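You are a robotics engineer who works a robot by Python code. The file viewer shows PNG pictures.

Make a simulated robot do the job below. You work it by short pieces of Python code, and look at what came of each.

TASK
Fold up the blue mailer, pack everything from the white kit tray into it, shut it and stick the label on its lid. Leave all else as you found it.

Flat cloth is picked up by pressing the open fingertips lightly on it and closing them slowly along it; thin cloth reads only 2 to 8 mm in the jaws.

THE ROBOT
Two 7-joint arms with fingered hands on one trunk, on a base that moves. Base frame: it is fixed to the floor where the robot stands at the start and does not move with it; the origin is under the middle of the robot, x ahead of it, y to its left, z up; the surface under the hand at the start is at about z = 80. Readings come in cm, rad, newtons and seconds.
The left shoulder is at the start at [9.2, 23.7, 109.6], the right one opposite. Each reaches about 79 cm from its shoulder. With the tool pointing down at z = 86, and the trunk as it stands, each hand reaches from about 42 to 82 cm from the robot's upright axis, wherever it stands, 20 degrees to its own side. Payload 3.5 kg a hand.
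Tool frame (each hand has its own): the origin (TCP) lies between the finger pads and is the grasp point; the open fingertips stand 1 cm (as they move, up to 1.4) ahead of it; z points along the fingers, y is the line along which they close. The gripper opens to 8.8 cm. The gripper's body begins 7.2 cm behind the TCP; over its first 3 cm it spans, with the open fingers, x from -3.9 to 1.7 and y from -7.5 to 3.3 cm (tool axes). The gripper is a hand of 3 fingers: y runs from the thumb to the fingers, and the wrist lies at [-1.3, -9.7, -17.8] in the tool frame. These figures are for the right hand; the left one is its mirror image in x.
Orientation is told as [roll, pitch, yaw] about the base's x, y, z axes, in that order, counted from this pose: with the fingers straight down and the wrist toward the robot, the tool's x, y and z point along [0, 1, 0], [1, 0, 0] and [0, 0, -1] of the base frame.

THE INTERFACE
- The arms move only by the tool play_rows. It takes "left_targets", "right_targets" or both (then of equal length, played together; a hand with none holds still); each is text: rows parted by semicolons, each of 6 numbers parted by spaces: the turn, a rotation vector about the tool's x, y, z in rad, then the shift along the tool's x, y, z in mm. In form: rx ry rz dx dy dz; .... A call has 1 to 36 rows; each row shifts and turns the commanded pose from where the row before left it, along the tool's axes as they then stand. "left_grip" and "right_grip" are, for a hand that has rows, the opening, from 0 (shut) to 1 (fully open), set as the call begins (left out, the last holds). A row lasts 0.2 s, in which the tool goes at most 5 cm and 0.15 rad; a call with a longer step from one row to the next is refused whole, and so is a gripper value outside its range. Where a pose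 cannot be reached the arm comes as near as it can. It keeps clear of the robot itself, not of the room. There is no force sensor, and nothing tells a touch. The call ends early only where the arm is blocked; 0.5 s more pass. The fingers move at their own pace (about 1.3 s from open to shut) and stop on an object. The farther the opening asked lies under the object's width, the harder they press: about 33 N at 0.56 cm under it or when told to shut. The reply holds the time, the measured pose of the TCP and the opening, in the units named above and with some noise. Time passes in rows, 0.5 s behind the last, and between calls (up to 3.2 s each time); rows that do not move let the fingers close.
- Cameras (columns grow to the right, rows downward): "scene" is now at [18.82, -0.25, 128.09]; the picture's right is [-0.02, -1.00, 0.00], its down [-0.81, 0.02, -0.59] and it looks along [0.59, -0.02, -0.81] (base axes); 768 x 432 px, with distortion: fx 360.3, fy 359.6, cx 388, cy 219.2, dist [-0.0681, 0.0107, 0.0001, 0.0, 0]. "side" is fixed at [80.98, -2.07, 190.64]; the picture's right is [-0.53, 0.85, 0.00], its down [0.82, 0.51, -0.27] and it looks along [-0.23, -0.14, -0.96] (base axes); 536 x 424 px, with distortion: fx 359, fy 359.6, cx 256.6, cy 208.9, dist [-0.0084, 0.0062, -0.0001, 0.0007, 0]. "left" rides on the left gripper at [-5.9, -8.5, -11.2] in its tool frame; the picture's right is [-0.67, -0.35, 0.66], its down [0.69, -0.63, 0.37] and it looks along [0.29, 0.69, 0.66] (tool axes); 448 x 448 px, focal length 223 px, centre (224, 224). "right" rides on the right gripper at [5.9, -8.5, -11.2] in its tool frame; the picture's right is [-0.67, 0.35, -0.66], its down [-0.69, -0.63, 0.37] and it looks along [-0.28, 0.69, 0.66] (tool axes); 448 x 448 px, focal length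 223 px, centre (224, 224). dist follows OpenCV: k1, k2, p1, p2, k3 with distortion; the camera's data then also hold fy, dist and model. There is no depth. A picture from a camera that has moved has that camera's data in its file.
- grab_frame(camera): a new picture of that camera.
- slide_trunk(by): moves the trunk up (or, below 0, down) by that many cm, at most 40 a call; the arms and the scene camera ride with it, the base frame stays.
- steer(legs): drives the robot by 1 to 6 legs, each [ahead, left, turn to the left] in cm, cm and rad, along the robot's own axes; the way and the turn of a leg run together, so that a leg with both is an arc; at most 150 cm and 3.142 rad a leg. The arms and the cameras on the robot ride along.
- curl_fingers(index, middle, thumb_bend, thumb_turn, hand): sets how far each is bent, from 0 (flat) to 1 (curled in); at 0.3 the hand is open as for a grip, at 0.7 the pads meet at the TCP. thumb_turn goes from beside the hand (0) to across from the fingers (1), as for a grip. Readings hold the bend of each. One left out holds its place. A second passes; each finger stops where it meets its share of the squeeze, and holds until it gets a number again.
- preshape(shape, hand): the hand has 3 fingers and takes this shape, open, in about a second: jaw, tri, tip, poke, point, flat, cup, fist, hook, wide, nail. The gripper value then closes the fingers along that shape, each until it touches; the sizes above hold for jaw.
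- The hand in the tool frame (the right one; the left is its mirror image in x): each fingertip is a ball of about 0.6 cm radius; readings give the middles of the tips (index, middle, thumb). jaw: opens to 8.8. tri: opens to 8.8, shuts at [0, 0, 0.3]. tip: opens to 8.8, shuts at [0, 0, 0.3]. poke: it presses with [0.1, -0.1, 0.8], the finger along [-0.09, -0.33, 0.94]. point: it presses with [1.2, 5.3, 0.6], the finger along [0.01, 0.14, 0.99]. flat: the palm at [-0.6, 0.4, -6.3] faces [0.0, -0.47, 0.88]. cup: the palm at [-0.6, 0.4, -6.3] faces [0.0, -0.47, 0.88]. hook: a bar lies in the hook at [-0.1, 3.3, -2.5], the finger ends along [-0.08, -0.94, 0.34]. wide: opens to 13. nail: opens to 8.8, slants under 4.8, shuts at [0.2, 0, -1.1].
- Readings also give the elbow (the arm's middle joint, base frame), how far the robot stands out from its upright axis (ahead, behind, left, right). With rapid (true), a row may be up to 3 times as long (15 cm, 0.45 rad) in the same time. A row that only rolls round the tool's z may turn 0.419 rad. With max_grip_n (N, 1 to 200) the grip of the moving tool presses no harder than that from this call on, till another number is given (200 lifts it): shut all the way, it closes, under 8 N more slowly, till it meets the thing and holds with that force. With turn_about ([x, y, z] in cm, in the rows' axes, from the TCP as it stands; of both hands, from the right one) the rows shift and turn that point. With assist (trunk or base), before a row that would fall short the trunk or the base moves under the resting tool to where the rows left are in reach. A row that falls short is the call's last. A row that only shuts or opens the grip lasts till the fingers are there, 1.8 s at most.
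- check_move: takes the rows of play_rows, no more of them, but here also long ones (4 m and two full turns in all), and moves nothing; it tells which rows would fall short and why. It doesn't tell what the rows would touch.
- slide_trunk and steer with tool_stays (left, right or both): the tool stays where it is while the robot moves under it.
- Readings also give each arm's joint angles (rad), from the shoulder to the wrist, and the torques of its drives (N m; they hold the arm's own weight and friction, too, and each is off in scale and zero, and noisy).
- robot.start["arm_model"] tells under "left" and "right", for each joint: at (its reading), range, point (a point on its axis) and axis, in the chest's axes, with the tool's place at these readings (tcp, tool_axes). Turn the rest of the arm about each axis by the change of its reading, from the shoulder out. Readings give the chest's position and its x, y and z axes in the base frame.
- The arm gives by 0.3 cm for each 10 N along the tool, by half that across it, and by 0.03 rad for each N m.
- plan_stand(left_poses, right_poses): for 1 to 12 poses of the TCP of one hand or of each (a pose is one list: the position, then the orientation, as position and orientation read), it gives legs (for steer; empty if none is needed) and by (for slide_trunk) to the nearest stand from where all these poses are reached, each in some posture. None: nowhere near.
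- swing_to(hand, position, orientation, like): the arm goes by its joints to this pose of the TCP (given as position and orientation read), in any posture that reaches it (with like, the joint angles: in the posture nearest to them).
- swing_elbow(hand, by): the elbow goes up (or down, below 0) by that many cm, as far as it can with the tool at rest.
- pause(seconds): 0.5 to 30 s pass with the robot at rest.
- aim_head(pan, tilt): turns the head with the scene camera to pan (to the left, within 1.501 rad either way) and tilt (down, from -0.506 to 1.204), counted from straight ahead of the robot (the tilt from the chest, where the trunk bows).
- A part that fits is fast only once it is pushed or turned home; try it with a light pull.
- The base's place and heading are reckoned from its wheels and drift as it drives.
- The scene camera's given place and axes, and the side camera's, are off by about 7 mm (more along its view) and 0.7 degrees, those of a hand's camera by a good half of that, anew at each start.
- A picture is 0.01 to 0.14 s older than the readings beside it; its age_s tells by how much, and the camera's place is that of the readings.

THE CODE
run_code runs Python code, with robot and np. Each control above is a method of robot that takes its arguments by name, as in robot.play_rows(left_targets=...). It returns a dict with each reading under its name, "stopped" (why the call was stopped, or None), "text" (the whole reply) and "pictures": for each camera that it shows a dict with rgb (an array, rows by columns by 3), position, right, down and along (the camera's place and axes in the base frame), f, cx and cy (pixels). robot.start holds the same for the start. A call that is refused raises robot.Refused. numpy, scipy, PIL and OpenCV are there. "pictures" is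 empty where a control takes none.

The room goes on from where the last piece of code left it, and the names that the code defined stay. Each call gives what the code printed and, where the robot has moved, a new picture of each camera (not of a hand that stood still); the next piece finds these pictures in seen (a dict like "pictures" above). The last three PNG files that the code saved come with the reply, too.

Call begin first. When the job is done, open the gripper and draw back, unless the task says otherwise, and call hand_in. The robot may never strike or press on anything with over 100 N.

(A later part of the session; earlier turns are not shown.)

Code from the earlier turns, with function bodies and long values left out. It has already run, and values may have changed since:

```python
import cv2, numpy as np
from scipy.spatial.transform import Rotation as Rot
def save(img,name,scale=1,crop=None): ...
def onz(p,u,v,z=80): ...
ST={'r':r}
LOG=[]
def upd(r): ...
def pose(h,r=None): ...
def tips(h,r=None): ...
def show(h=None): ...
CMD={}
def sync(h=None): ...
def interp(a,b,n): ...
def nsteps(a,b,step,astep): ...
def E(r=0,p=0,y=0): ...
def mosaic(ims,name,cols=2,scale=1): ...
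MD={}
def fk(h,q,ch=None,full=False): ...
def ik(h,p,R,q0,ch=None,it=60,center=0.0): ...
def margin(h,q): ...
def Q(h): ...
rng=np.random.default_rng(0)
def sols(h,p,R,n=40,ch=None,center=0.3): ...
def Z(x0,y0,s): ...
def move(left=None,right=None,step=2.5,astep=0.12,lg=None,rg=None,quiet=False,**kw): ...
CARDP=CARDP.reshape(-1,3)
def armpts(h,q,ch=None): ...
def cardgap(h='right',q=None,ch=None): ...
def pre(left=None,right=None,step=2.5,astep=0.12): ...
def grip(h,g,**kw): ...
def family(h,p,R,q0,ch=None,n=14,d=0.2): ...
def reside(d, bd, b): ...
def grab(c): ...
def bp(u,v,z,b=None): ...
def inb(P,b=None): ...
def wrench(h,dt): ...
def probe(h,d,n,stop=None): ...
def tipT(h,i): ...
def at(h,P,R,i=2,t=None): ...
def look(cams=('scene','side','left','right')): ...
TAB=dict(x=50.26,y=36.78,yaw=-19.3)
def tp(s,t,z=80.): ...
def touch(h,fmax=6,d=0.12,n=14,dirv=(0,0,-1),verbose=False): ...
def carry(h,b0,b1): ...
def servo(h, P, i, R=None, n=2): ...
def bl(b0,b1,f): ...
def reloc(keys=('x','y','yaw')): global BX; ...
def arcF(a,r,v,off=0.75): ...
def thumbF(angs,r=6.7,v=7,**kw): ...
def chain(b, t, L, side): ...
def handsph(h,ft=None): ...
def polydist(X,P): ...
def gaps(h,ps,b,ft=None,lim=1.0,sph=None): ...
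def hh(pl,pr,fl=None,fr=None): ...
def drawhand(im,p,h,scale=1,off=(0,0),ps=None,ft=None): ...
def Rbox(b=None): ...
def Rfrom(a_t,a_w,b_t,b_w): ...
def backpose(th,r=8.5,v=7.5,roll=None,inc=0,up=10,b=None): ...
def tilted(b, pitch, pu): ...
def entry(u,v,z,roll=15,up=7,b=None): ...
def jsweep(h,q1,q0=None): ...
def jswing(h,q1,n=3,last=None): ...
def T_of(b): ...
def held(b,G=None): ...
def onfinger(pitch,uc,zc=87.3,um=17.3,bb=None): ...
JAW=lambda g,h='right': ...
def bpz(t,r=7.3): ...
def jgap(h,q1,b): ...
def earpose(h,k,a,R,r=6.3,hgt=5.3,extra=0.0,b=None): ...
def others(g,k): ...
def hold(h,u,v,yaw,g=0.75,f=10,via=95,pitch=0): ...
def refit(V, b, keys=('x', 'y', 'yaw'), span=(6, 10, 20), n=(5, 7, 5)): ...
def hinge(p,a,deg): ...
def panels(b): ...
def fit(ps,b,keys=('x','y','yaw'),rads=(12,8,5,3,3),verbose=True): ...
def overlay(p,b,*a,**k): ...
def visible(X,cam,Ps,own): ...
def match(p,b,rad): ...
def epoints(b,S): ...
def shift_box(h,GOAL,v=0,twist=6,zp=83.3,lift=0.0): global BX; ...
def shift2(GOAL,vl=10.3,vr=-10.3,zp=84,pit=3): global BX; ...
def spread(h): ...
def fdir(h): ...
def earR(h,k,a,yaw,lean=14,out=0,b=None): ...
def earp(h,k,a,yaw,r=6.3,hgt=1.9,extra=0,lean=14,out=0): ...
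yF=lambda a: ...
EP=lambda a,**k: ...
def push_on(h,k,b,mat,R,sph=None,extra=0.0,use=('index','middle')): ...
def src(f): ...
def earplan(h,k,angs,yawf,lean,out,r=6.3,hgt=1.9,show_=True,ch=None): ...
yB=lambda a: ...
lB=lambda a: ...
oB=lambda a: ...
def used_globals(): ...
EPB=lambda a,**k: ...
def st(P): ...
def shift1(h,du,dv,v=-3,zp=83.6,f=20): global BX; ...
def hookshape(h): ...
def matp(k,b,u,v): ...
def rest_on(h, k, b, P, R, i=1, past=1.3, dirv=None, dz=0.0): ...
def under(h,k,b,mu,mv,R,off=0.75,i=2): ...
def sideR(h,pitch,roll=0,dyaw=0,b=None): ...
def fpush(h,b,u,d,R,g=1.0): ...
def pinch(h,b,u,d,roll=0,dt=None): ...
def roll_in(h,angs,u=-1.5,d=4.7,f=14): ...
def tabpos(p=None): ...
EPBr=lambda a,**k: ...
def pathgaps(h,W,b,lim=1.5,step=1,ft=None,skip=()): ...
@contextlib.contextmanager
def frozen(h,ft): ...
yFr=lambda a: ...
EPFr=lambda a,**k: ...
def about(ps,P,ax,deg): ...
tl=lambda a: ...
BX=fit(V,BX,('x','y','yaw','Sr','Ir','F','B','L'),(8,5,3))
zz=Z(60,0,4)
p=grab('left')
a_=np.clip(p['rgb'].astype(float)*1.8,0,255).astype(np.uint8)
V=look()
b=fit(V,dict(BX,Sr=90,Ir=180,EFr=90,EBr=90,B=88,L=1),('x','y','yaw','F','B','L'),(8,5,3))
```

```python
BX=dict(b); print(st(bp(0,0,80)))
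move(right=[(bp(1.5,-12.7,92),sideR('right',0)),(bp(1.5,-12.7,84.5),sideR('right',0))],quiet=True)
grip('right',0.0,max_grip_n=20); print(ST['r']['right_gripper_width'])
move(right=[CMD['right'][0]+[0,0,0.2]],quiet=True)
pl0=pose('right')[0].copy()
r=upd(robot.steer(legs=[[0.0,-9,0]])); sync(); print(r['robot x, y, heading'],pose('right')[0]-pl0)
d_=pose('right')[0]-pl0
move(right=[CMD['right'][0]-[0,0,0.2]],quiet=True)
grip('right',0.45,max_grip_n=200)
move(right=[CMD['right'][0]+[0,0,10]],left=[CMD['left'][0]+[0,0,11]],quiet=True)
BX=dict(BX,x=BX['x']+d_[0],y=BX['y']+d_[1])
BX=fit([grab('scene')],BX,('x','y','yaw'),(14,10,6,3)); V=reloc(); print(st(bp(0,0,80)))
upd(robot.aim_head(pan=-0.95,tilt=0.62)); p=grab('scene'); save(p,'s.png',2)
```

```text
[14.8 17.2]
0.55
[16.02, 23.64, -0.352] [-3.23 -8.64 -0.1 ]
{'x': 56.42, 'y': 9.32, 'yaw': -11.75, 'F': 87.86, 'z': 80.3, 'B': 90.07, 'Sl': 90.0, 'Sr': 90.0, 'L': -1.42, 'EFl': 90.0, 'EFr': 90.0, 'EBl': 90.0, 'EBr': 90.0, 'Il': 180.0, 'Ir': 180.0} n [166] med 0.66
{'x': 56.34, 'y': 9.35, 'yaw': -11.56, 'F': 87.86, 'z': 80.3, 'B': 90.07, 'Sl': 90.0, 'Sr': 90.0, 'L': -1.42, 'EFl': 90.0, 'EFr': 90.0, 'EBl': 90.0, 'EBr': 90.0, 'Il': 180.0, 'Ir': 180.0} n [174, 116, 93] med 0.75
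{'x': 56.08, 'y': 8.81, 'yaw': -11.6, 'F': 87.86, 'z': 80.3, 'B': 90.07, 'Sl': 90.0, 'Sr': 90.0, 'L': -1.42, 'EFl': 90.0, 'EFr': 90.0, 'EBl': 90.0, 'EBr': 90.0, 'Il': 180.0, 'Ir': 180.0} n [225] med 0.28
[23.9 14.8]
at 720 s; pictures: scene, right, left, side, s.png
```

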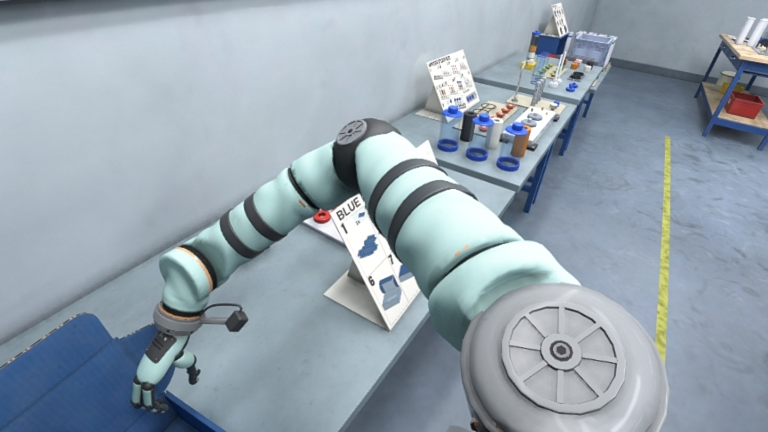

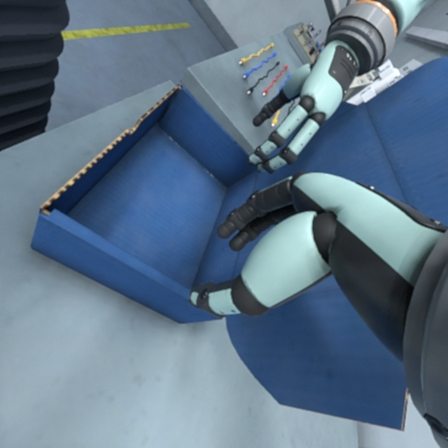

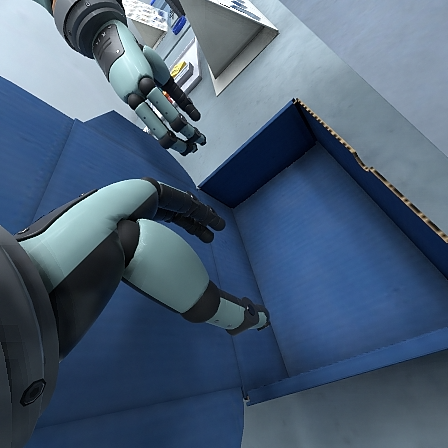

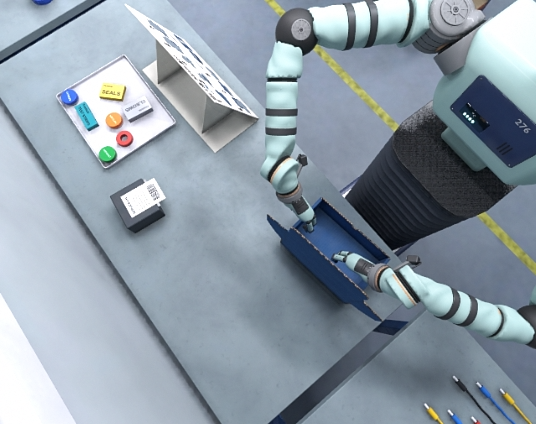

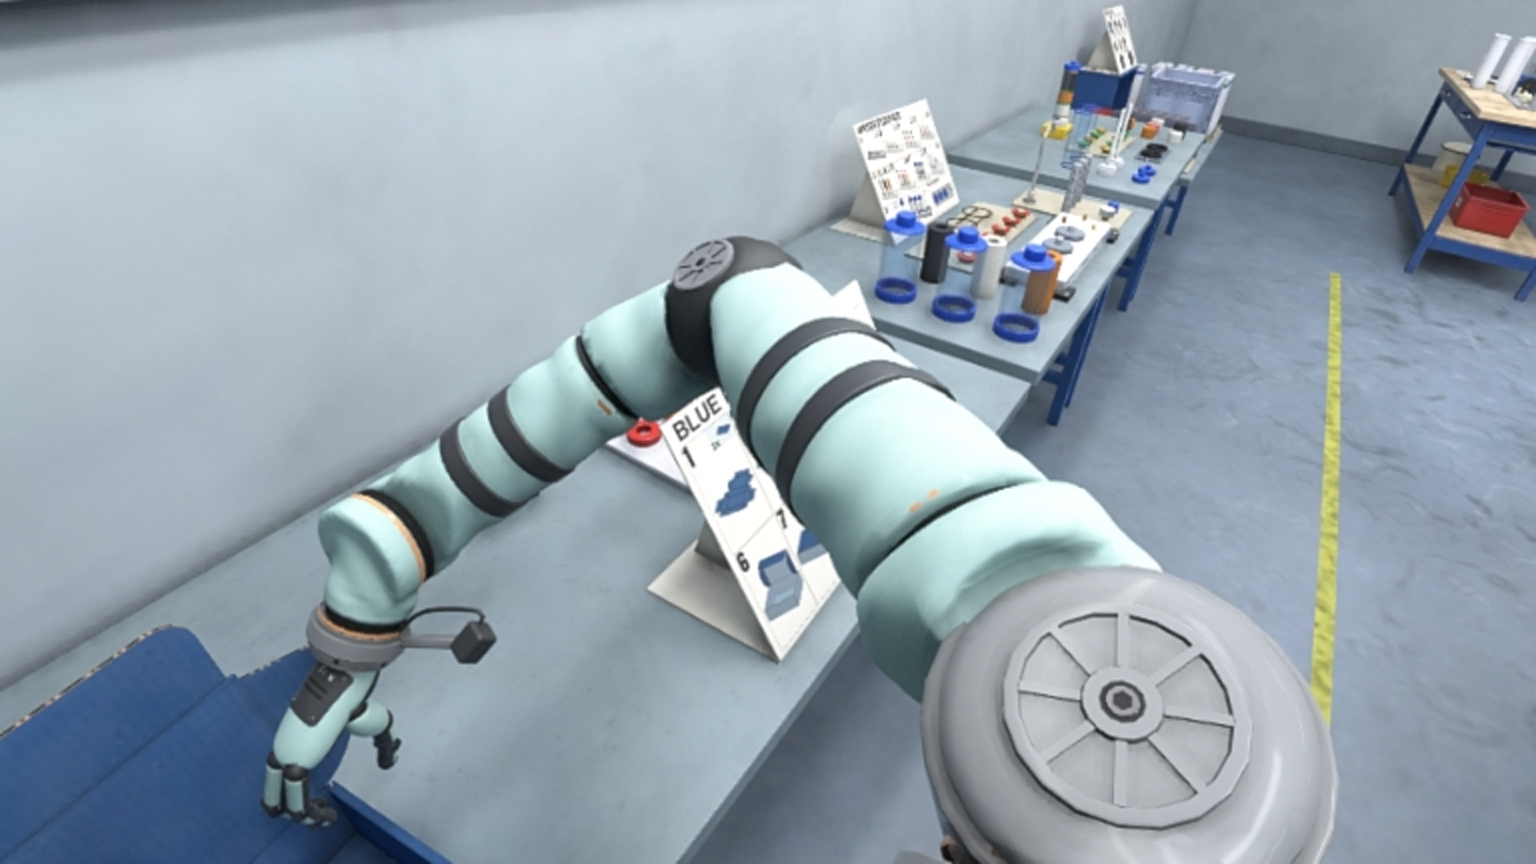

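```python
upd(robot.aim_head(pan=-0.08,tilt=1.0))
def shiftS(GOAL,u=1.0,zp=84.8):
    global BX
    WL=[(bp(u,12.7,93),sideR('left',0)),(bp(u,12.7,zp),sideR('left',0))]; WR=[(bp(u,-12.7,93),sideR('right',0)),(bp(u,-12.7,zp),sideR('right',0))]
    pre(left=WL,right=WR); print(pathgaps('left',WL,BX,ft=JAW(.45,'left')),pathgaps('right',WR,BX,ft=JAW(.45)))
    move(left=WL,right=WR,lg=0.45,rg=0.45,quiet=True)
    move(left=[None],right=[None],lg=0,rg=0,max_grip_n=15,quiet=True)
    move(left=[carry('left',BX,bl(BX,GOAL,f)) for f in (.33,.66,1)],right=[carry('right',BX,bl(BX,GOAL,f)) for f in (.33,.66,1)],step=0.7,astep=0.03,quiet=True)
    move(left=[None],right=[None],lg=0.45,rg=0.45,max_grip_n=200,quiet=True)
    move(left=[CMD['left'][0]+[0,0,9]],right=[CMD['right'][0]+[0,0,9]],quiet=True)
    V=look(); BX=fit(V,dict(BX,x=GOAL['x'],y=GOAL['y'],yaw=GOAL['yaw']),('x','y','yaw'),(12,8,5,3)); return V
g_=tp(24,17.5); V=shiftS(dict(BX,x=g_[0],y=g_[1],yaw=-19.3))
seenz={}
for l in LOG:
    if 'chest position' in l:
        c_=np.array(l['chest position']); C_=np.array(l['chest axes']).T; x_,y_,h_=l['robot x, y, heading']
        sh=c_+C_@MD['right']['pt'][1]; d=Rot.from_euler('z',-h_).as_matrix()@(sh-[x_,y_,0])
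        seenz.setdefault(round(c_[2]/2),(d.round(1),np.degrees(np.arcsin(-C_[2,0])).round(1),l['trunk travel left (down, up)']))
for k in sorted(seenz): print(seenz[k])
P=fk('right',Q('right'),None,True)[2]; print(np.linalg.norm(np.diff(P,axis=0),axis=1))
save(V[1],'d.png',7,crop=(45,40,195,180))
```

```text
pre left maxerr 0.00 min margin 0.71 card 53.5 qend [ 0.57  0.73 -0.82  1.62  1.65 -1.16 -0.48]
pre right maxerr 0.00 min margin 0.75 card 16.6 qend [ 1.25  0.74 -1.77  1.29 -0.92  0.78  1.41]
{} {}
{'x': 58.95, 'y': 8.34, 'yaw': -19.63, 'F': 87.86, 'z': 80.3, 'B': 90.07, 'Sl': 90.0, 'Sr': 90.0, 'L': -1.42, 'EFl': 90.0, 'EFr': 90.0, 'EBl': 90.0, 'EBr': 90.0, 'Il': 180.0, 'Ir': 180.0} n [166, 220, 125, 113] med 0.66
(array([  9.9, -23.4, 110.3]), 12.1, [-17.5, 28.0])
(array([  7.8, -23.1, 115.1]), 8.9, [-21.7, 23.8])
(array([  7.2, -23.1, 116.3]), 8.0, [-22.4, 23.1])
(array([  5.6, -23.6, 121.5]), 5.0, [-27.5, 18.0])
(array([  5. , -23.4, 122.8]), 4.4, [-28.6, 16.8])
(array([  5.1, -23.4, 125.7]), 3.2, [-31.5, 14.0])
(array([  4.4, -23.5, 128. ]), 2.3, [-33.6, 11.8])
(array([  3.3, -23.5, 130.9]), 1.3, [-36.6, 8.8])
(array([  3.2, -23.4, 131.1]), 1.3, [-36.6, 8.8])
[ 6.74  9.03 21.28  9.6  19.44  5.5 ]
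at 732 s; pictures: scene, right, left, side, d.png
```

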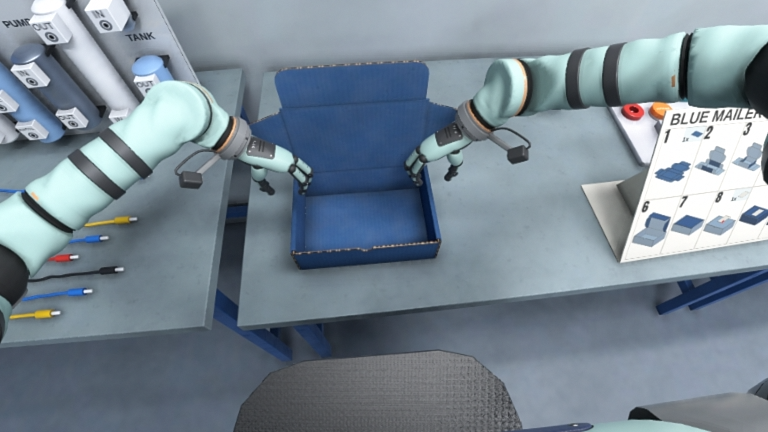

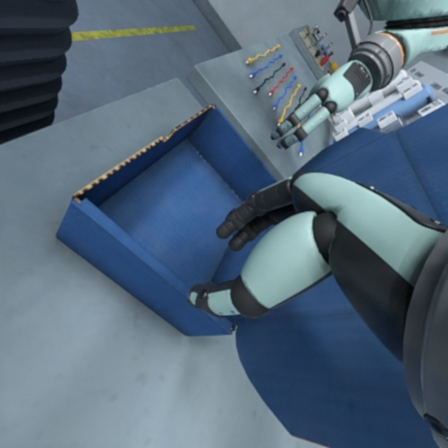

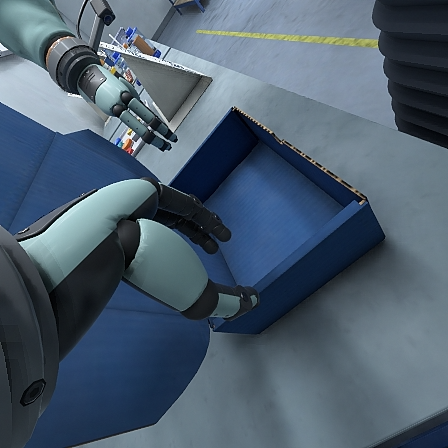

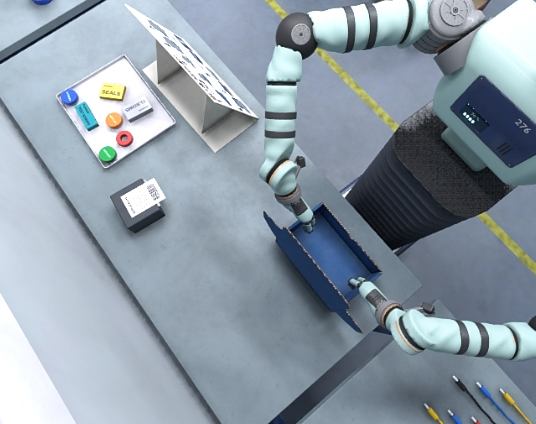

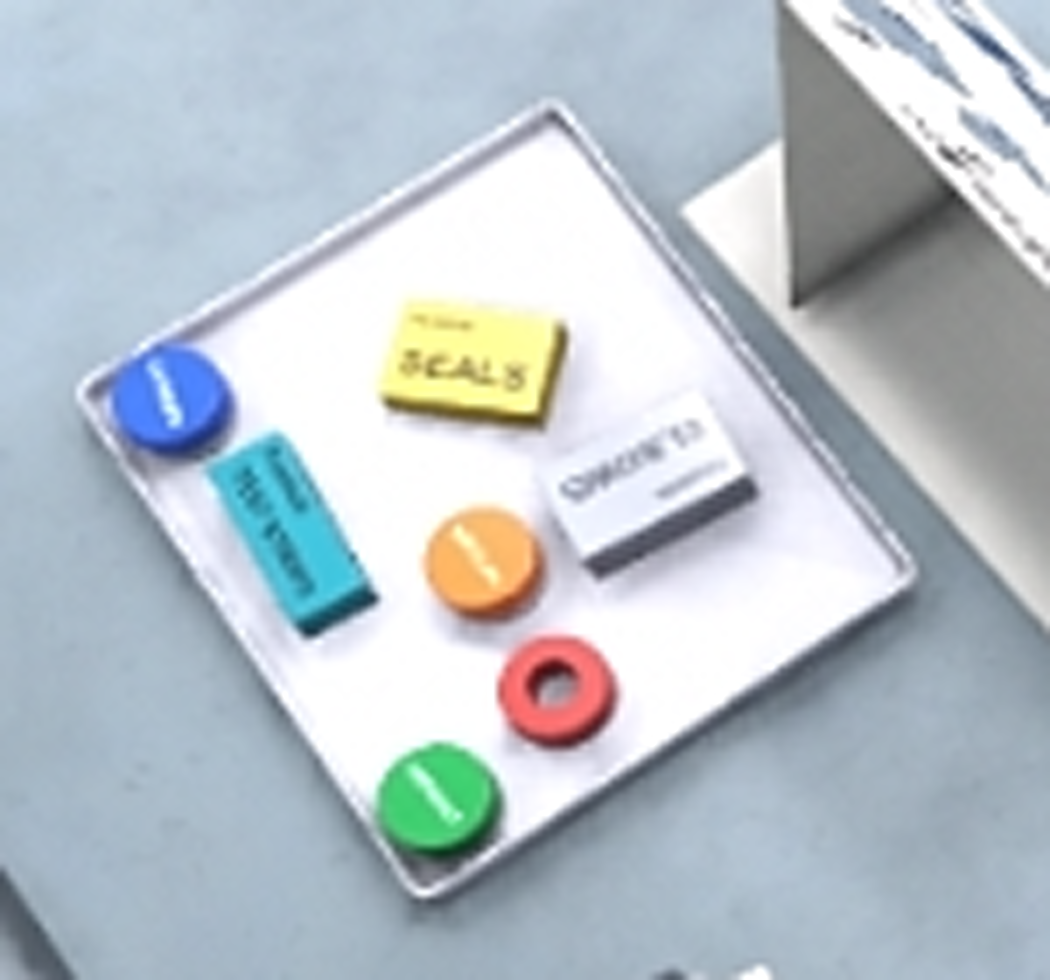

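```python
z7=Z(45,40,7); D0=V[1]
IT={}
for n,uv,zt in (('blue',(172,397),82.5),('green',(436,793),82.5),('orange',(483,557),82.5),('red',(556,687),82.2),('teal',(290,530),83),('yellow',(470,358),82.5),('grey',(645,477),83.3)):
    P=onz(D0,*z7(*uv),zt); IT[n]=P; print(n,P,st(P))
TRAY=[onz(D0,*z7(*uv),82) for uv in ((75,388),(552,97),(918,580),(420,900))]
print([st(p_) for p_ in TRAY])
for n,uvs,zt in (('teal',((205,462),(280,428),(368,590),(297,627)),83),('yellow',((408,296),(563,318),(540,418),(380,393)),82.5),('grey',((535,462),(697,392),(750,475),(590,560)),83.3)):
    P=np.array([onz(D0,*z7(*uv),zt) for uv in uvs]); print(n,[st(p_) for p_ in P],np.linalg.norm(P-np.roll(P,1,0),axis=1))
S_=inb(CARDP,TAB); print('card s',-S_[:,1].max(),-S_[:,1].min(),'top',[st(p_) for p_ in CARDP[CARDP[:,2]>106][[0,-1]]],'bottom',[st(p_) for p_ in CARDP[CARDP[:,2]<80.6][[0,-1]]])
print(ST['r']['stands out'],st([*ST['r']['robot x, y, heading'][:2],0]))
```

```text
blue [ 58.31 -92.8   82.5 ] [119.6  50.4]
green [ 67.75 -68.37  82.5 ] [93.5 51.3]
orange [ 56.91 -74.28  82.5 ] [102.6  43. ]
red [ 60.36 -67.19  82.2 ] [94.8 43.9]
teal [ 60.91 -82.74  83.  ] [109.3  49.6]
yellow [ 48.69 -81.74  82.5 ] [112.4  37.7]
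grey [ 49.51 -69.82  83.3 ] [100.9  34.5]
[array([123.5,  54. ]), array([123.2,  26.3]), array([88.9, 27.1]), array([89.6, 54.7])]
teal [array([115.1,  50.9]), array([114.4,  47.1]), array([104.2,  48.3]), array([104.6,  51.9])] [10.51  3.89 10.3   3.71]
yellow [array([117.3,  38.3]), array([111.4,  32.9]), array([107.4,  36.8]), array([113.5,  42.2])] [5.53 7.98 5.64 8.18]
grey [array([104.9,  38.3]), array([103.2,  30. ]), array([97.8, 30.5]), array([98.7, 39. ])] [6.17 8.45 5.44 8.6 ]
card s 73.76983607368544 119.62718460720895 top [array([73.8, 17.7]), array([119.6,  17.8])] bottom [array([73.8,  3. ]), array([119.5,   2.9])]
[53.1, 25.5, 48.4, 46.6] [ 23.7 -28. ]
at 732 s; pictures: none, as the robot has not moved
```

```python
S0=V[0]
save(S0,'s.png',3,crop=(200,250,768,432))
save(V[1],'d.png',4,crop=(280,40,536,300))
x_,y_,h_=ST['r']['robot x, y, heading']
def inrob(P):
    x_,y_,h_=ST['r']['robot x, y, heading']; return Rot.from_euler('z',-h_).as_matrix()@(np.array(P)-[x_,y_,0])
for zt in (88,92):
    print(zt,[inrob(onz(S0,*uv,zt))[:2].round(1) for uv in ((234,430),(243,400),(270,375),(298,360),(440,351),(477,358),(505,385),(519,420))])
print('legs',[st(onz(S0,*uv,0)) for uv in ((282,358),(324,355),(660,310),(700,308))])
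```

```text
88 [array([10. , 20.3]), array([13.9, 19.4]), array([17.1, 15.6]), array([18.9, 11.5]), array([ 18.5, -10. ]), array([ 16.9, -15.4]), array([ 12.7, -18.8]), array([  7.9, -19.8])]
92 [array([10. , 18.8]), array([13.6, 18. ]), array([16.5, 14.5]), array([18.3, 10.7]), array([17.8, -9.4]), array([ 16.4, -14.4]), array([ 12.5, -17.6]), array([  8.1, -18.5])]
legs [array([-12.7,   7.1]), array([3.4, 6.8]), array([144.1,   9.4]), array([162.8,   7.9])]
at 732 s; pictures: s.png, d.png
```

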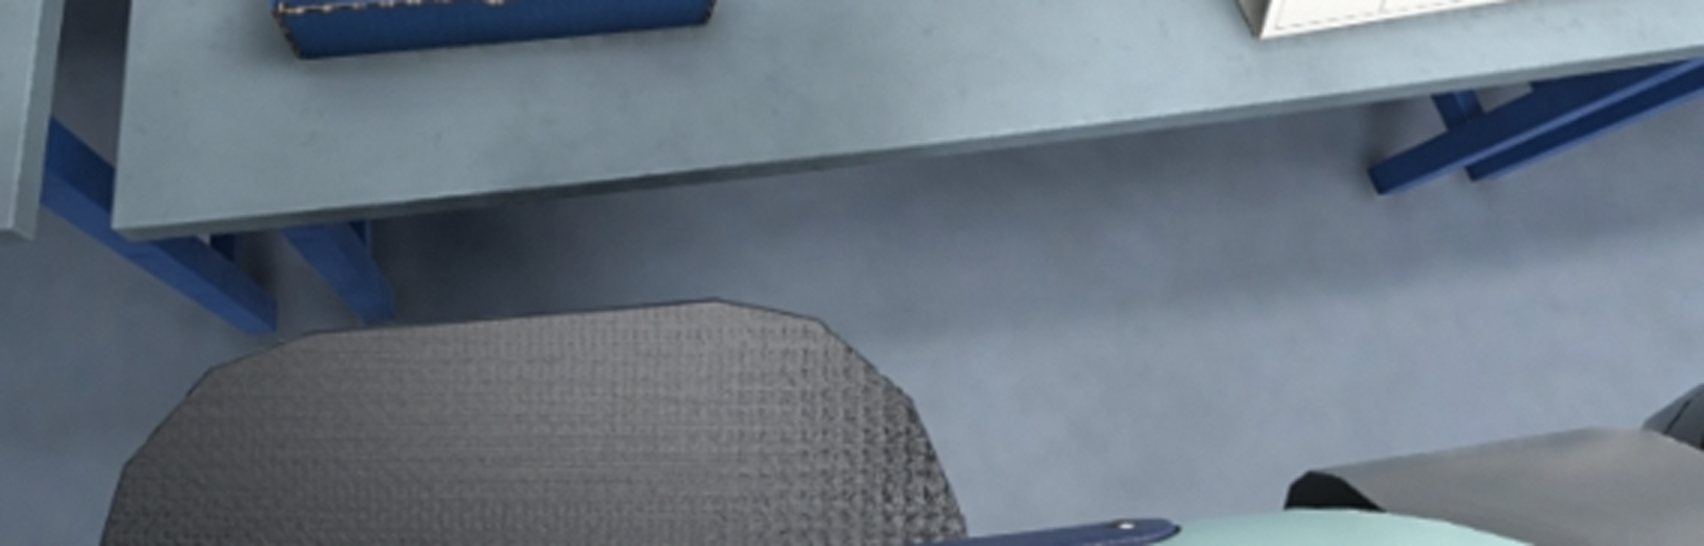

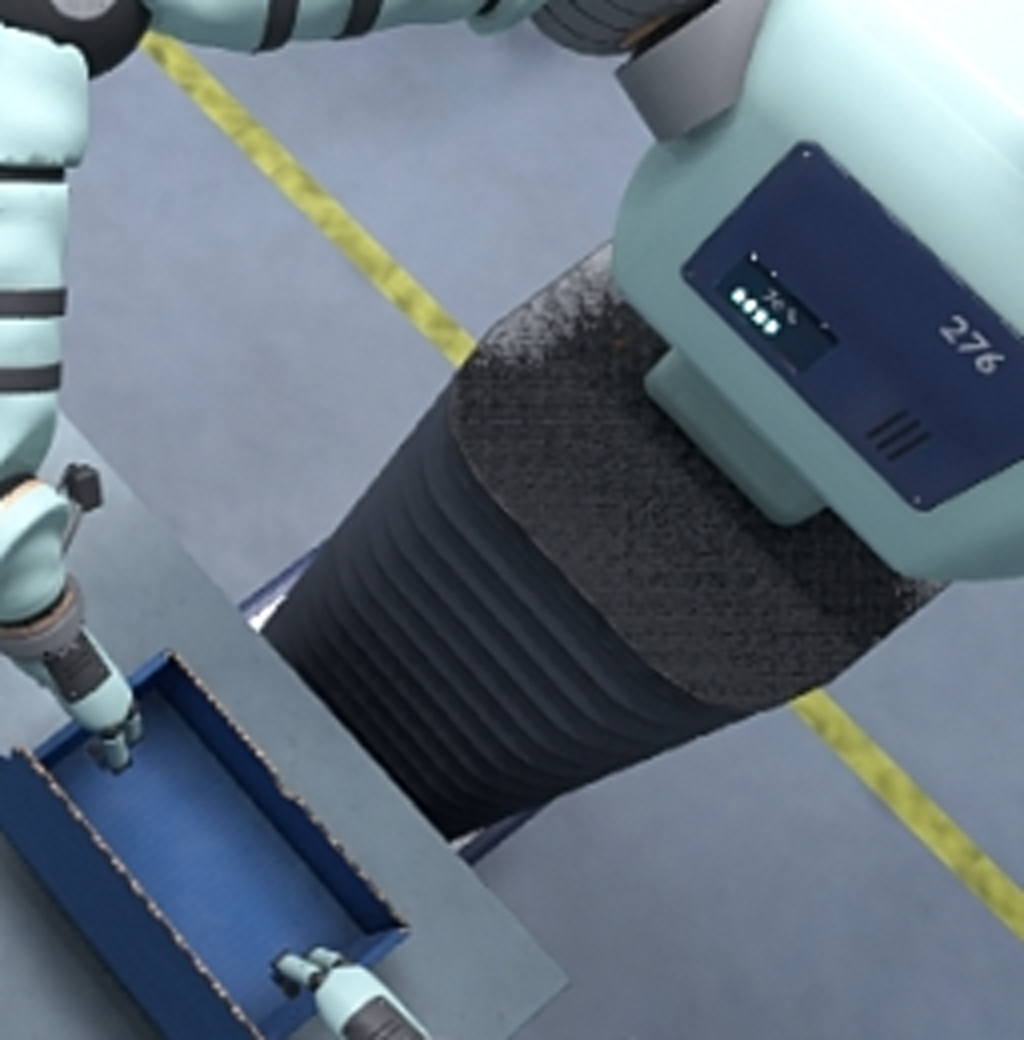

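```python
def chestfor(sb,tb,dl,z=134):
    hd=np.radians(TAB['yaw']+dl); Rz=Rot.from_euler('z',hd).as_matrix(); bow=np.radians(max(0,1.3-(z-129)*0.25))
    return (tp(sb,tb,0)+Rz@[-2.6,0,z],Rz@Rot.from_euler('y',bow).as_matrix())
tE=lambda r=0,p=0,y=0: E(r,p,y+TAB['yaw'])
def best(p,R,ch,h='right',n=14):
    out=[]
    for i in range(n):
        m=MD[h]; q0=rng.uniform(m['lo'],m['hi']); q0[:4]=np.array([0.8,1.0,-1,1.2])+rng.normal(0,.5,4)
        q,e=ik(h,p,R,np.clip(q0,m['lo'],m['hi']),ch,60,0.3)
        if e<0.05: out.append(q)
    return out
for dl,tb in ((50,-26.5),(70,-25.5),(90,-24)):
    print('delta',dl)
    for n,yaw in (('green',0),('green',45),('green',90),('grey',80),('yellow',45)):
        s_,t_=st(IT[n]); sh=23.4*np.cos(np.radians(dl))-3.2*np.sin(np.radians(dl))
        ch=chestfor(s_-sh+8,tb,dl,133); qs=best(tp(s_,t_,82),tE(0,5,yaw),ch,n=8)
        print('  ',n,yaw,sorted([(round(margin('right',q),2),round(cardgap('right',q,ch),1),'B' if q[5]<0 else 'A') for q in qs],reverse=True)[:5])
```

```text
delta 50
   green 0 []
   green 45 []
   green 90 []
   grey 80 [(1.08, 0.8, 'A'), (0.99, -0.5, 'B'), (0.97, -0.2, 'B'), (0.95, -2.2, 'A'), (0.91, 6.2, 'A')]
   yellow 45 [(1.17, 5.6, 'B'), (0.92, 6.1, 'B'), (0.61, 6.4, 'A'), (0.61, 6.4, 'A'), (0.58, 6.3, 'A')]
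delta 70
   green 0 [(0.72, 10.7, 'A'), (0.72, 10.4, 'A'), (0.71, -0.4, 'B'), (0.09, 10.9, 'A'), (0.08, 10.8, 'A')]
   green 45 [(0.31, 7.3, 'B'), (0.31, 7.3, 'B'), (0.3, 4.4, 'B'), (0.3, 4.2, 'A'), (0.3, 3.7, 'B')]
   green 90 []
   grey 80 [(1.15, 8.1, 'A'), (1.12, 8.8, 'A'), (1.06, 7.7, 'A'), (0.93, 7.0, 'A'), (0.81, -3.8, 'B')]
   yellow 45 [(1.05, 7.7, 'B'), (1.04, 7.7, 'B'), (1.0, 7.6, 'B'), (0.99, 7.8, 'B'), (0.87, 7.3, 'B')]
delta 90
   green 0 [(0.92, 12.9, 'B'), (0.6, 13.5, 'A'), (0.39, -1.0, 'A'), (0.13, 12.7, 'B'), (0.12, 12.6, 'B')]
   green 45 [(0.71, 13.0, 'A'), (0.71, 12.9, 'A'), (0.71, 12.9, 'A'), (0.7, 12.0, 'A'), (0.69, 7.2, 'B')]
   green 90 []
   grey 80 [(1.04, 10.0, 'A'), (0.64, 9.7, 'A'), (0.45, 9.2, 'B'), (0.41, 9.3, 'B'), (0.15, 10.0, 'B')]
   yellow 45 [(0.53, 8.9, 'A'), (0.49, 8.5, 'B'), (0.46, 8.9, 'A'), (0.44, 8.2, 'B'), (0.2, 8.8, 'B')]
at 732 s; pictures: none, as the robot has not moved
```

```python
def rp(x,y,z):
    x_,y_,h_=ST['r']['robot x, y, heading']; return Rot.from_euler('z',h_).as_matrix()@[x,y,z]+[x_,y_,0]
def rE(r=0,p=0,y=0): return E(r,p,y+np.degrees(ST['r']['robot x, y, heading'][2]))
def base(): 
    x_,y_,h_=ST['r']['robot x, y, heading']; w=inb([x_,y_,0],TAB); return np.array([-w[1],w[0],np.degrees(h_)-TAB['yaw']])
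WL=[CMD['left'][0]+Rbox()@[-6,2,4],(rp(40,24,104),rE(0,10,-60))]
WR=[CMD['right'][0]+Rbox()@[-6,-2,4],(rp(40,-22,106),rE(0,5,60))]
pre(left=WL,right=WR)
move(left=WL,right=WR)
upd(robot.slide_trunk(by=7)); sync(); show(); print(base())
```

```text
pre left maxerr 0.00 min margin 0.43 card 59.6 qend [ 0.77  1.3  -0.71  2.09  1.9  -1.37  0.23]
pre right maxerr 0.00 min margin 0.23 card 19.1 qend [ 2.07  1.38 -2.34  2.12 -1.2   0.45  2.62]
left at [ 61.78  32.61 103.86] err [-0.06  0.16 -0.14] rot err [-0.2 -0.1  0.2] w 4.0 elb [49.56, 65.66, 121.9] mg 0.41
right at [ 46.08 -10.57 106.06] err [0.05 0.17 0.06] rot err [-0.  -0.1 -0.1] w 3.98 elb [19.17, -25.54, 141.96] mg 0.20
left pos [ 61.76  32.67 110.59] rpy [  0.1   9.7 -80. ] w 4.0 jaw [0.52, 0.52, 0.51, 1.0] 
   q [0.826, 1.33, -0.855, 2.056, 1.89, -1.258, 0.162] elb [49.33, 65.53, 131.13] 
   tips [[61.64, 30.19, 109.9], [63.16, 30.35, 109.87], [61.28, 35.3, 110.87]]
right pos [ 46.05 -10.49 112.91] rpy [-0.2  5.  39.9] w 3.98 jaw [0.53, 0.53, 0.52, 1.0] 
   q [1.93, 1.372, -2.204, 2.098, -1.3, 0.492, 2.684] elb [18.12, -25.94, 147.19] 
   tips [[47.58, -8.37, 112.39], [48.52, -9.65, 112.38], [43.96, -12.15, 112.9]]
t 735.4 base [16.03, 23.67, -0.351] chest [13.9, 24.61, 133.38]
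[ 23.69 -27.97  -0.81]
at 735 s; pictures: scene, right, left, side
```

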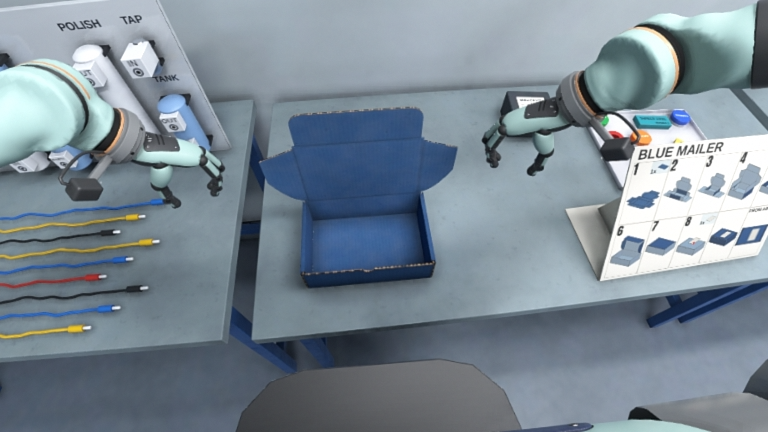

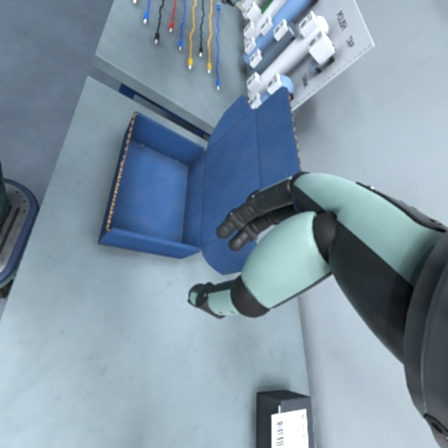

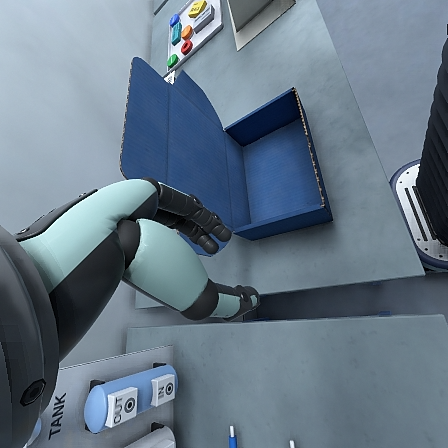

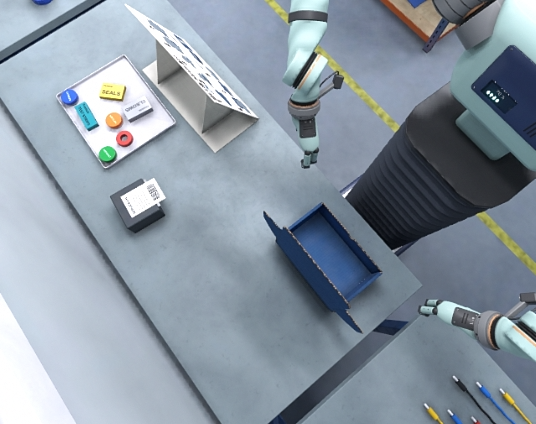

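```python
def goto(s,t,dl,verbose=True):
    x_,y_,h_=ST['r']['robot x, y, heading']; d=Rot.from_euler('z',-h_).as_matrix()@(tp(s,t,0)-[x_,y_,0]); dh=np.radians(dl+TAB['yaw'])-h_
    legs=[]
    if abs(dh)>0.1: legs=[[float(d[0]),float(d[1]),0.],[0.,0.,float(dh)]] if np.hypot(*d[:2])>0.3 else [[0.,0.,float(dh)]]
    else:
        dd=Rot.from_euler('z',-dh/2).as_matrix()@d; legs=[[float(dd[0]),float(dd[1]),float(dh)]]
    r=upd(robot.steer(legs=legs)); sync()
    odd=[l for l in r['text'].split('\n') if not any(l.startswith(s_) for s_ in ('time_s','left_','right_','trunk travel','robot x','stands out','chest ','head pan','left joints allow','right joints allow'))]
    if odd: print('NOTE',odd)
    if verbose: print('base',base())
goto(45,-34,90)
upd(robot.aim_head(pan=-0.9,tilt=1.0))
V=look(); show()
```

```text
base [ 45.22 -33.93  90.63]
left pos [ -6.59  50.63 110.82] rpy [ 0.1  9.7 11.5] w 4.0 jaw [0.52, 0.52, 0.51, 1.0] 
   q [0.827, 1.332, -0.853, 2.058, 1.894, -1.26, 0.164] elb [-38.82, 37.52, 131.18] 
   tips [[-4.11, 50.57, 110.13], [-4.31, 52.1, 110.11], [-9.2, 50.08, 111.09]]
right pos [ 37.19  35.82 113.01] rpy [ -0.2   5.2 131.4] w 3.98 jaw [0.53, 0.53, 0.52, 1.0] 
   q [1.937, 1.372, -2.206, 2.098, -1.304, 0.496, 2.686] elb [53.44, 8.69, 147.19] 
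   tips [[35.03, 37.29, 112.49], [36.29, 38.27, 112.47], [38.9, 33.77, 113.01]]
t 742.4 base [3.29, 5.32, 1.244] chest [2.68, 2.99, 133.32]
at 742 s; pictures: scene, right, left, side
```

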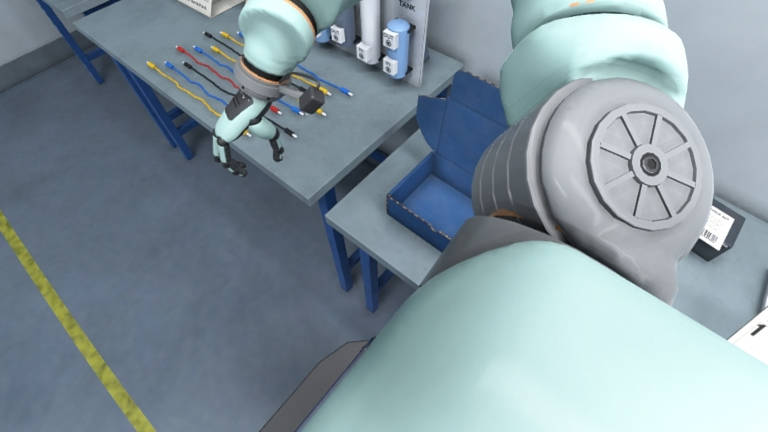

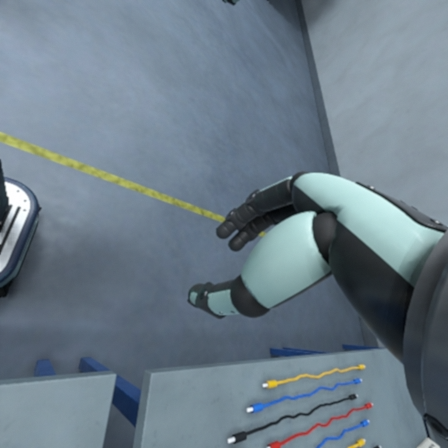

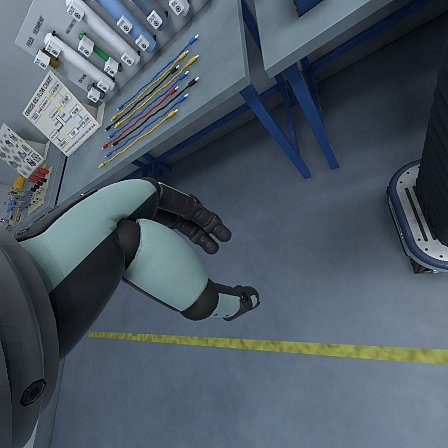

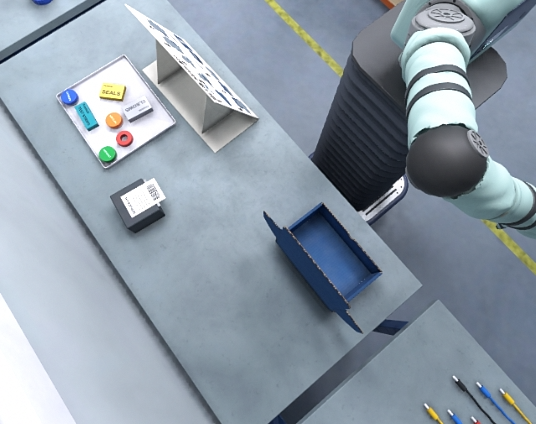

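```python
def simseq(h,W,q,ch,step=4,astep=0.2,center=0.05):
    out=[]; cur=W[0]
    for w in W[1:]:
        n=nsteps(cur,w,step,astep)
        for p,R in interp(cur,w,n):
            q,e=ik(h,p,R,q,ch,16,center); out.append((q,e))
        cur=w
    return out
TB=-24.5
def tests(q0,ah=25):
    res_=[]
    for n,yaw,a2 in (('green',0,15),('blue',30,8),('grey',80,15),('yellow',45,15)):
        s_,t_=st(IT[n]); sb=s_+a2; ch=chestfor(sb,TB,90,133.3)
        W=[(tp(sb-ah,20,114),tE(0,0,20)),(tp(s_,t_,112),tE(0,0,yaw)),(tp(s_,t_,82),tE(0,0,yaw))]
        o=simseq('right',W,q0,ch); res_.append((n,round(max(e for q,e in o),1),round(min(margin('right',q) for q,e in o),2),round(min(cardgap('right',q,ch) for q,e in o),1)))
    ch=chestfor(24+ah,TB,90,133.3); o=simseq('right',[(tp(24,20,114),tE(0,0,20)),(tp(24,17,83),tE(0,0,0))],q0,ch); res_.append(('box',round(min(margin('right',q) for q,e in o),2),st(fk('right',o[-1][0],ch,True)[2][3]),fk('right',o[-1][0],ch,True)[2][3][2].round()))
    return res_
ch=chestfor(49,TB,90,133.3); pT=(tp(24,20,114),tE(0,0,20))
cands=sols('right',*pT,n=24,ch=ch,center=0.1)
for q in cands[:9]:
    el=fk('right',q,ch,True)[2][3]; print(q,'mg %.2f'%margin('right',q),st(el),el[2].round(),tests(q))
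```

```text
[-0.79  1.72  0.59  2.49 -2.82  1.98 -1.71] mg 0.02 [49.8 29.1] 139.0 [('green', 0.1, 0.0, 9.1), ('blue', 0.5, 0.0, 9.9), ('grey', 36.3, 0.0, 5.3), ('yellow', 0.5, 0.0, 7.2), ('box', 0.0, array([30.4, 18.9]), 147.0)]
at 742 s; pictures: none, as the robot has not moved
```

```python
def tests(q0,ah=38):
    res_=[]
    for n,yaw,a2 in (('green',0,15),('blue',30,8),('grey',80,18),('yellow',45,18)):
        s_,t_=st(IT[n]); sb=s_+a2; ch=chestfor(sb,TB,90,133.3)
        W=[(tp(sb-ah,18,113),tE(0,0,30)),(tp(sb-ah+8,36,113),tE(0,0,(30+yaw)/2)),(tp(s_,t_,103),tE(0,0,yaw)),(tp(s_,t_,82),tE(0,0,yaw))]
        o=simseq('right',W,q0,ch); res_.append((n,round(max(e for q,e in o),1),round(min(margin('right',q) for q,e in o),2),round(min(cardgap('right',q,ch) for q,e in o),1)))
    ch=chestfor(24+ah,TB,90,133.3); o=simseq('right',[(tp(24,18,113),tE(0,0,30)),(tp(24,17,83),tE(0,0,0))],q0,ch); res_.append(('box',round(max(e for q,e in o),1),round(min(margin('right',q) for q,e in o),2),st(fk('right',o[-1][0],ch,True)[2][3]),fk('right',o[-1][0],ch,True)[2][3][2].round()))
    return res_
ch=chestfor(62,TB,90,133.3); pT=(tp(24,18,113),tE(0,0,30))
cands=sols('right',*pT,n=24,ch=ch,center=0.1)
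for q in cands[:9]:
    el=fk('right',q,ch,True)[2][3]; print(q,'mg %.2f'%margin('right',q),st(el),el[2].round(),tests(q))
```

```text
[ 1.58  1.66 -1.86  2.21  1.47 -1.64  2.55] mg 0.30 [50.  26.7] 143.0 [('green', 0.0, 0.31, 8.8), ('blue', 50.7, 0.0, 8.6), ('grey', 3.6, 0.0, 7.0), ('yellow', 0.8, 0.0, 7.3), ('box', 1.1, 0.0, array([43.4, 20.1]), 119.0)]
[ 1.11  1.66 -1.32  2.21  1.52 -1.78  2.54] mg 0.30 [50.9 27.7] 140.0 [('green', 0.0, 0.31, 8.8), ('blue', 51.7, 0.0, 8.6), ('grey', 53.0, 0.0, 8.7), ('yellow', 0.4, 0.0, 7.3), ('box', 0.0, 0.0, array([44.4, 20.1]), 118.0)]
[ 0.61 -0.14  0.71  2.19  1.54  2.31  2.33] mg 0.26 [42.1 -4.9] 110.0 [('green', 0.0, 0.26, -1.8), ('blue', 0.0, 0.1, -1.5), ('grey', 0.0, 0.13, -4.5), ('yellow', 0.0, 0.05, -5.3), ('box', 26.8, 0.0, array([ 41.6, -12.1]), 112.0)]
[ 0.63 -0.17  0.74  2.19  0.05 -2.27  0.83] mg 0.23 [41.8 -5.7] 110.0 [('green', 0.0, 0.3, -4.9), ('blue', 0.0, 0.3, -2.9), ('grey', 1.6, 0.0, -4.8), ('yellow', 0.0, 0.3, -2.5), ('box', 0.0, 0.2, array([52. , -2.5]), 104.0)]
[ 1.58  1.66 -1.87  2.21 -2.65  1.64 -1.58] mg 0.21 [50.  26.7] 143.0 [('green', 0.0, 0.22, 8.8), ('blue', 47.3, 0.0, 8.6), ('grey', 20.1, 0.0, 7.4), ('yellow', 51.5, 0.0, 8.6), ('box', 0.0, 0.11, array([37.5, 17.8]), 125.0)]
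[ 1.11  1.66 -1.32  2.21 -2.73  1.78 -1.71] mg 0.14 [50.9 27.7] 140.0 [('green', 0.0, 0.19, 8.8), ('blue', 47.4, 0.0, 8.6), ('grey', 53.1, 0.0, 8.7), ('yellow', 51.5, 0.0, 8.6), ('box', 0.0, 0.0, array([38.7, 18.6]), 124.0)]
[-0.79  2.47  0.36  2.09 -2.24  1.14 -1.25] mg 0.10 [47.9 19.5] 151.0 [('green', 0.0, 0.2, 8.8), ('blue', 47.4, 0.0, 8.6), ('grey', 53.1, 0.0, 8.7), ('yellow', 51.5, 0.0, 8.6), ('box', 52.0, 0.0, array([43.3, 18.8]), 147.0)]
at 742 s; pictures: none, as the robot has not moved
```

```python
def goodsols(p,R,ch,h='right',n=10):
    out=[]
    for q in best(p,R,ch,h,n):
        if any(np.abs(q-o).max()<0.5 for o in out): continue
        out+=family(h,p+[0.35,0,-0.1],R,q,ch,n=12,d=0.25)
    return out
def report(tag,p,R,ch,zmin=118):
    o=[(q,margin('right',q),cardgap('right',q,ch),fk('right',q,ch,True)[2][3]) for q in goodsols(p,R,ch)]
    for famn,sel in (('A',lambda q:q[5]>0),('B',lambda q:q[5]<0)):
        c=[x for x in o if sel(x[0]) and x[3][2]>zmin]
        if c:
            x=max(c,key=lambda x:min(x[1],0.7)+min(x[2],12)/20); print(tag,famn,x[0],'mg %.2f card %.1f'%(x[1],x[2]),st(x[3]),x[3][2].round())
s_,t_=st(IT['green'])
for a2 in (5,20):
    for yaw in (0,40): report('green a%d y%d'%(a2,yaw),tp(s_,t_,82),tE(0,0,yaw),chestfor(s_+a2,TB,90,133.3))
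s_,t_=st(IT['grey'])
for a2 in (15,30): report('grey a%d'%a2,tp(s_,t_,82),tE(0,0,80),chestfor(s_+a2,TB,90,133.3))
for ah in (30,42):
    for yaw in (45,90): report('box a%d y%d'%(ah,yaw),tp(24,17,83),tE(0,0,yaw),chestfor(24+ah,TB,90,133.3),112)
```

```text
green a5 y0 A [ 0.49  1.28 -2.43  1.02  2.74  0.35  0.72] mg 0.12 card 11.9 [89.9 27.4] 124.0
green a5 y0 B [-0.33  1.31 -0.81  1.02  0.6  -0.43  2.31] mg 0.70 card 12.0 [102.1  27.9] 124.0
green a5 y40 A [-0.29  1.28 -1.05  0.79  1.1   0.37  0.96] mg 0.75 card 12.1 [102.1  27.5] 123.0
green a5 y40 B [-0.29  1.28 -1.05  0.79 -1.86 -0.37 -2.  ] mg 0.75 card 12.1 [102.1  27.5] 123.0
green a20 y0 A [ 0.48  1.23 -1.84  0.77 -2.08  0.37 -1.16] mg 0.72 card 10.7 [103.   26.3] 123.0
green a20 y0 B [ 0.42  1.24 -1.72  0.77  1.22 -0.41  2.14] mg 0.73 card 10.7 [103.8  26.5] 122.0
green a20 y40 A [ 0.31  1.23 -1.76  0.65  1.28  0.26  1.22] mg 0.62 card 11.0 [106.2  26.7] 121.0
green a20 y40 B [ 0.27  1.23 -1.64  0.65 -1.86 -0.22 -1.76] mg 0.62 card 11.0 [106.8  26.7] 121.0
grey a15 A [ 0.    1.48 -1.43  1.42  1.51  0.58 -0.06] mg 1.08 card 9.5 [114.5  29.2] 128.0
grey a15 B [-0.64  1.09 -0.19  1.39  2.22 -0.16 -1.02] mg 0.51 card 7.1 [126.8  25. ] 122.0
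grey a30 A [ 0.45  1.34 -1.64  1.2   1.58  0.29  0.16] mg 0.92 card 8.7 [121.5  27.7] 126.0
grey a30 B [ 0.03  1.26 -0.88  1.19  2.16 -0.04 -0.62] mg 0.70 card 8.3 [127.5  27.5] 122.0
box a30 y45 A [-0.16  0.9  -0.55  1.81  2.75  1.31 -1.9 ] mg 0.11 card 14.6 [54.9 22.3] 114.0
box a30 y45 B [-0.16  0.9  -0.55  1.81  0.35 -1.31  1.97] mg 0.70 card 14.6 [55.  22.2] 113.0
box a30 y90 A [ 0.78  1.31 -2.    1.75  2.39  0.69 -0.91] mg 0.47 card 31.4 [39.7 26.4] 128.0
box a30 y90 B [-0.3   0.92 -0.33  1.72  0.62 -0.61  0.64] mg 0.79 card 12.1 [58.4 22.7] 115.0
box a42 y45 A [ 1.2  -0.21  2.35  1.46  2.73  0.56  1.78] mg 0.13 card 29.3 [38.6 -9.8] 119.0
box a42 y45 B [ 0.22  0.81 -0.65  1.45  0.49 -1.26  1.85] mg 1.06 card 12.3 [56.6 19.7] 112.0
box a42 y90 A [ 1.09  1.04 -2.28  1.4   2.5   0.47 -0.55] mg 0.29 card 26.9 [43.  20.7] 128.0
box a42 y90 B [ 0.16  0.94 -0.62  1.39  0.78 -0.59  0.66] mg 1.12 card 12.2 [58.4 22.6] 115.0
at 742 s; pictures: none, as the robot has not moved
```

```python
def ikq(p,R,q0,ch=None,center=0.05,h='right'):
    q,e=ik(h,np.array(p)-tcpoff(),R,np.array(q0,float),ch,120,center); return q,e
def tcpoff():
    return np.array(ST['r']['right_position'])-fk('right',Q('right'))[0]
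print(tcpoff())
pH=(rp(44,-34,102),rE(0,0,-10))
qH,e=ikq(*pH,[0.3,1.1,-0.9,1.7,0.8,-0.8,0.8],center=0.0); print(qH,e,margin('right',qH),st(pH[0]),st(fk('right',qH,None,True)[2][3]),fk('right',qH,None,True)[2][3][2])
def sweep(h,q1,q0=None,ch=None,n=25):
    q0=Q(h) if q0 is None else q0; N,C,r=handsph(h); lo=np.full(3,1e9);hi=-lo; cg=1e9; bg=1e9
    Ps=panels(BX)[0]
    for t in np.linspace(0,1,n):
        q=q0+(q1-q0)*t; p,R=fk(h,q,ch); X=p+C@R.T; Y=inb(X,TAB); Y=np.stack([-Y[:,1],Y[:,0],Y[:,2]],1)
        lo=np.minimum(lo,(Y-r[:,None]).min(0)); hi=np.maximum(hi,(Y+r[:,None]).max(0))
        Pa,ra=armpts(h,q,ch); XX=np.vstack([X,Pa[:24]]); rr=np.r_[r,ra[:24]]
        cg=min(cg,float((np.linalg.norm(XX[:,None]-CARDP[None],axis=2).min(1)-rr).min()))
        bg=min(bg,min((polydist(XX,Ps[k])-rr).min() for k in ('L','T','Wl','Wr','B','F','Sl','Sr')))
    print('sweep s,t,z',lo.round(),hi.round(),'card %.1f box %.1f'%(cg,bg)); return min(cg,bg),lo[2]
sweep('right',qH)
```

```text
[ 0.25  0.17 -0.22]
[ 0.38  1.2  -0.63  2.02  0.99 -1.35  1.45] 8.002111680509107e-06 0.4897566805533362 [ 0.9 -0.4] [33.3 16.8] 123.07401045653518
sweep s,t,z [-11. -25. 101.] [ 17.   4. 137.] card 37.3 box 9.2
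at 742 s; pictures: none, as the robot has not moved
```

```python
jswing('right',qH,n=4,last=pH)
goto(58,-27,90)
upd(robot.aim_head(pan=-0.55,tilt=0.95))
V=look(); b=fit([V[0],V[3]],BX,('x','y','yaw'),(20,12,6,3)); bd=fit([V[1]],BX)
mosaic([overlay(V[0],b,1),overlay(V[3],b,1)],'h.png',scale=1.3); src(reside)
```

```text
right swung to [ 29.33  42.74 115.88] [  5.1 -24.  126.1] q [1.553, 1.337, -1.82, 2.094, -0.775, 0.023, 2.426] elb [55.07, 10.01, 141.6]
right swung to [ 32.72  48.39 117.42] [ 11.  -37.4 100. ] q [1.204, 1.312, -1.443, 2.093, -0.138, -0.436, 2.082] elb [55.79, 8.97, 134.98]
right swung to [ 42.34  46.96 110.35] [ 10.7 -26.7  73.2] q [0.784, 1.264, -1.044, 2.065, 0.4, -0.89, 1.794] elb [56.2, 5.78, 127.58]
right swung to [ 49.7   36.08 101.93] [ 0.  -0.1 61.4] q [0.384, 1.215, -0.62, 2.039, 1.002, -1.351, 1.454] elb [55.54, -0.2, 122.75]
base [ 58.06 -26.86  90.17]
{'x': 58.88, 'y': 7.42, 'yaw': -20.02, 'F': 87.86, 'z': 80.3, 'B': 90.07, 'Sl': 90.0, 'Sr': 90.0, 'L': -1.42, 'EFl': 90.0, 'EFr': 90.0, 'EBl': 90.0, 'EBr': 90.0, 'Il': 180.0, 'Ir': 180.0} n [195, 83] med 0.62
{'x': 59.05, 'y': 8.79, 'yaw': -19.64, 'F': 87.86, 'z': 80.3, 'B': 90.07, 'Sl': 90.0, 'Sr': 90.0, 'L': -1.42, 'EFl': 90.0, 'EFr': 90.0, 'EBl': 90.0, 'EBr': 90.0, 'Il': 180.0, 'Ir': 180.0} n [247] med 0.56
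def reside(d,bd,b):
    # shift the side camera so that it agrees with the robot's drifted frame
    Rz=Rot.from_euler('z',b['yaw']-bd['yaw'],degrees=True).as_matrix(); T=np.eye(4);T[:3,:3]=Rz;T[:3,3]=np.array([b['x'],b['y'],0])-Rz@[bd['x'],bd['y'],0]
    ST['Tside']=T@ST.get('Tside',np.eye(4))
at 751 s; pictures: scene, right, left, side, h.png
```

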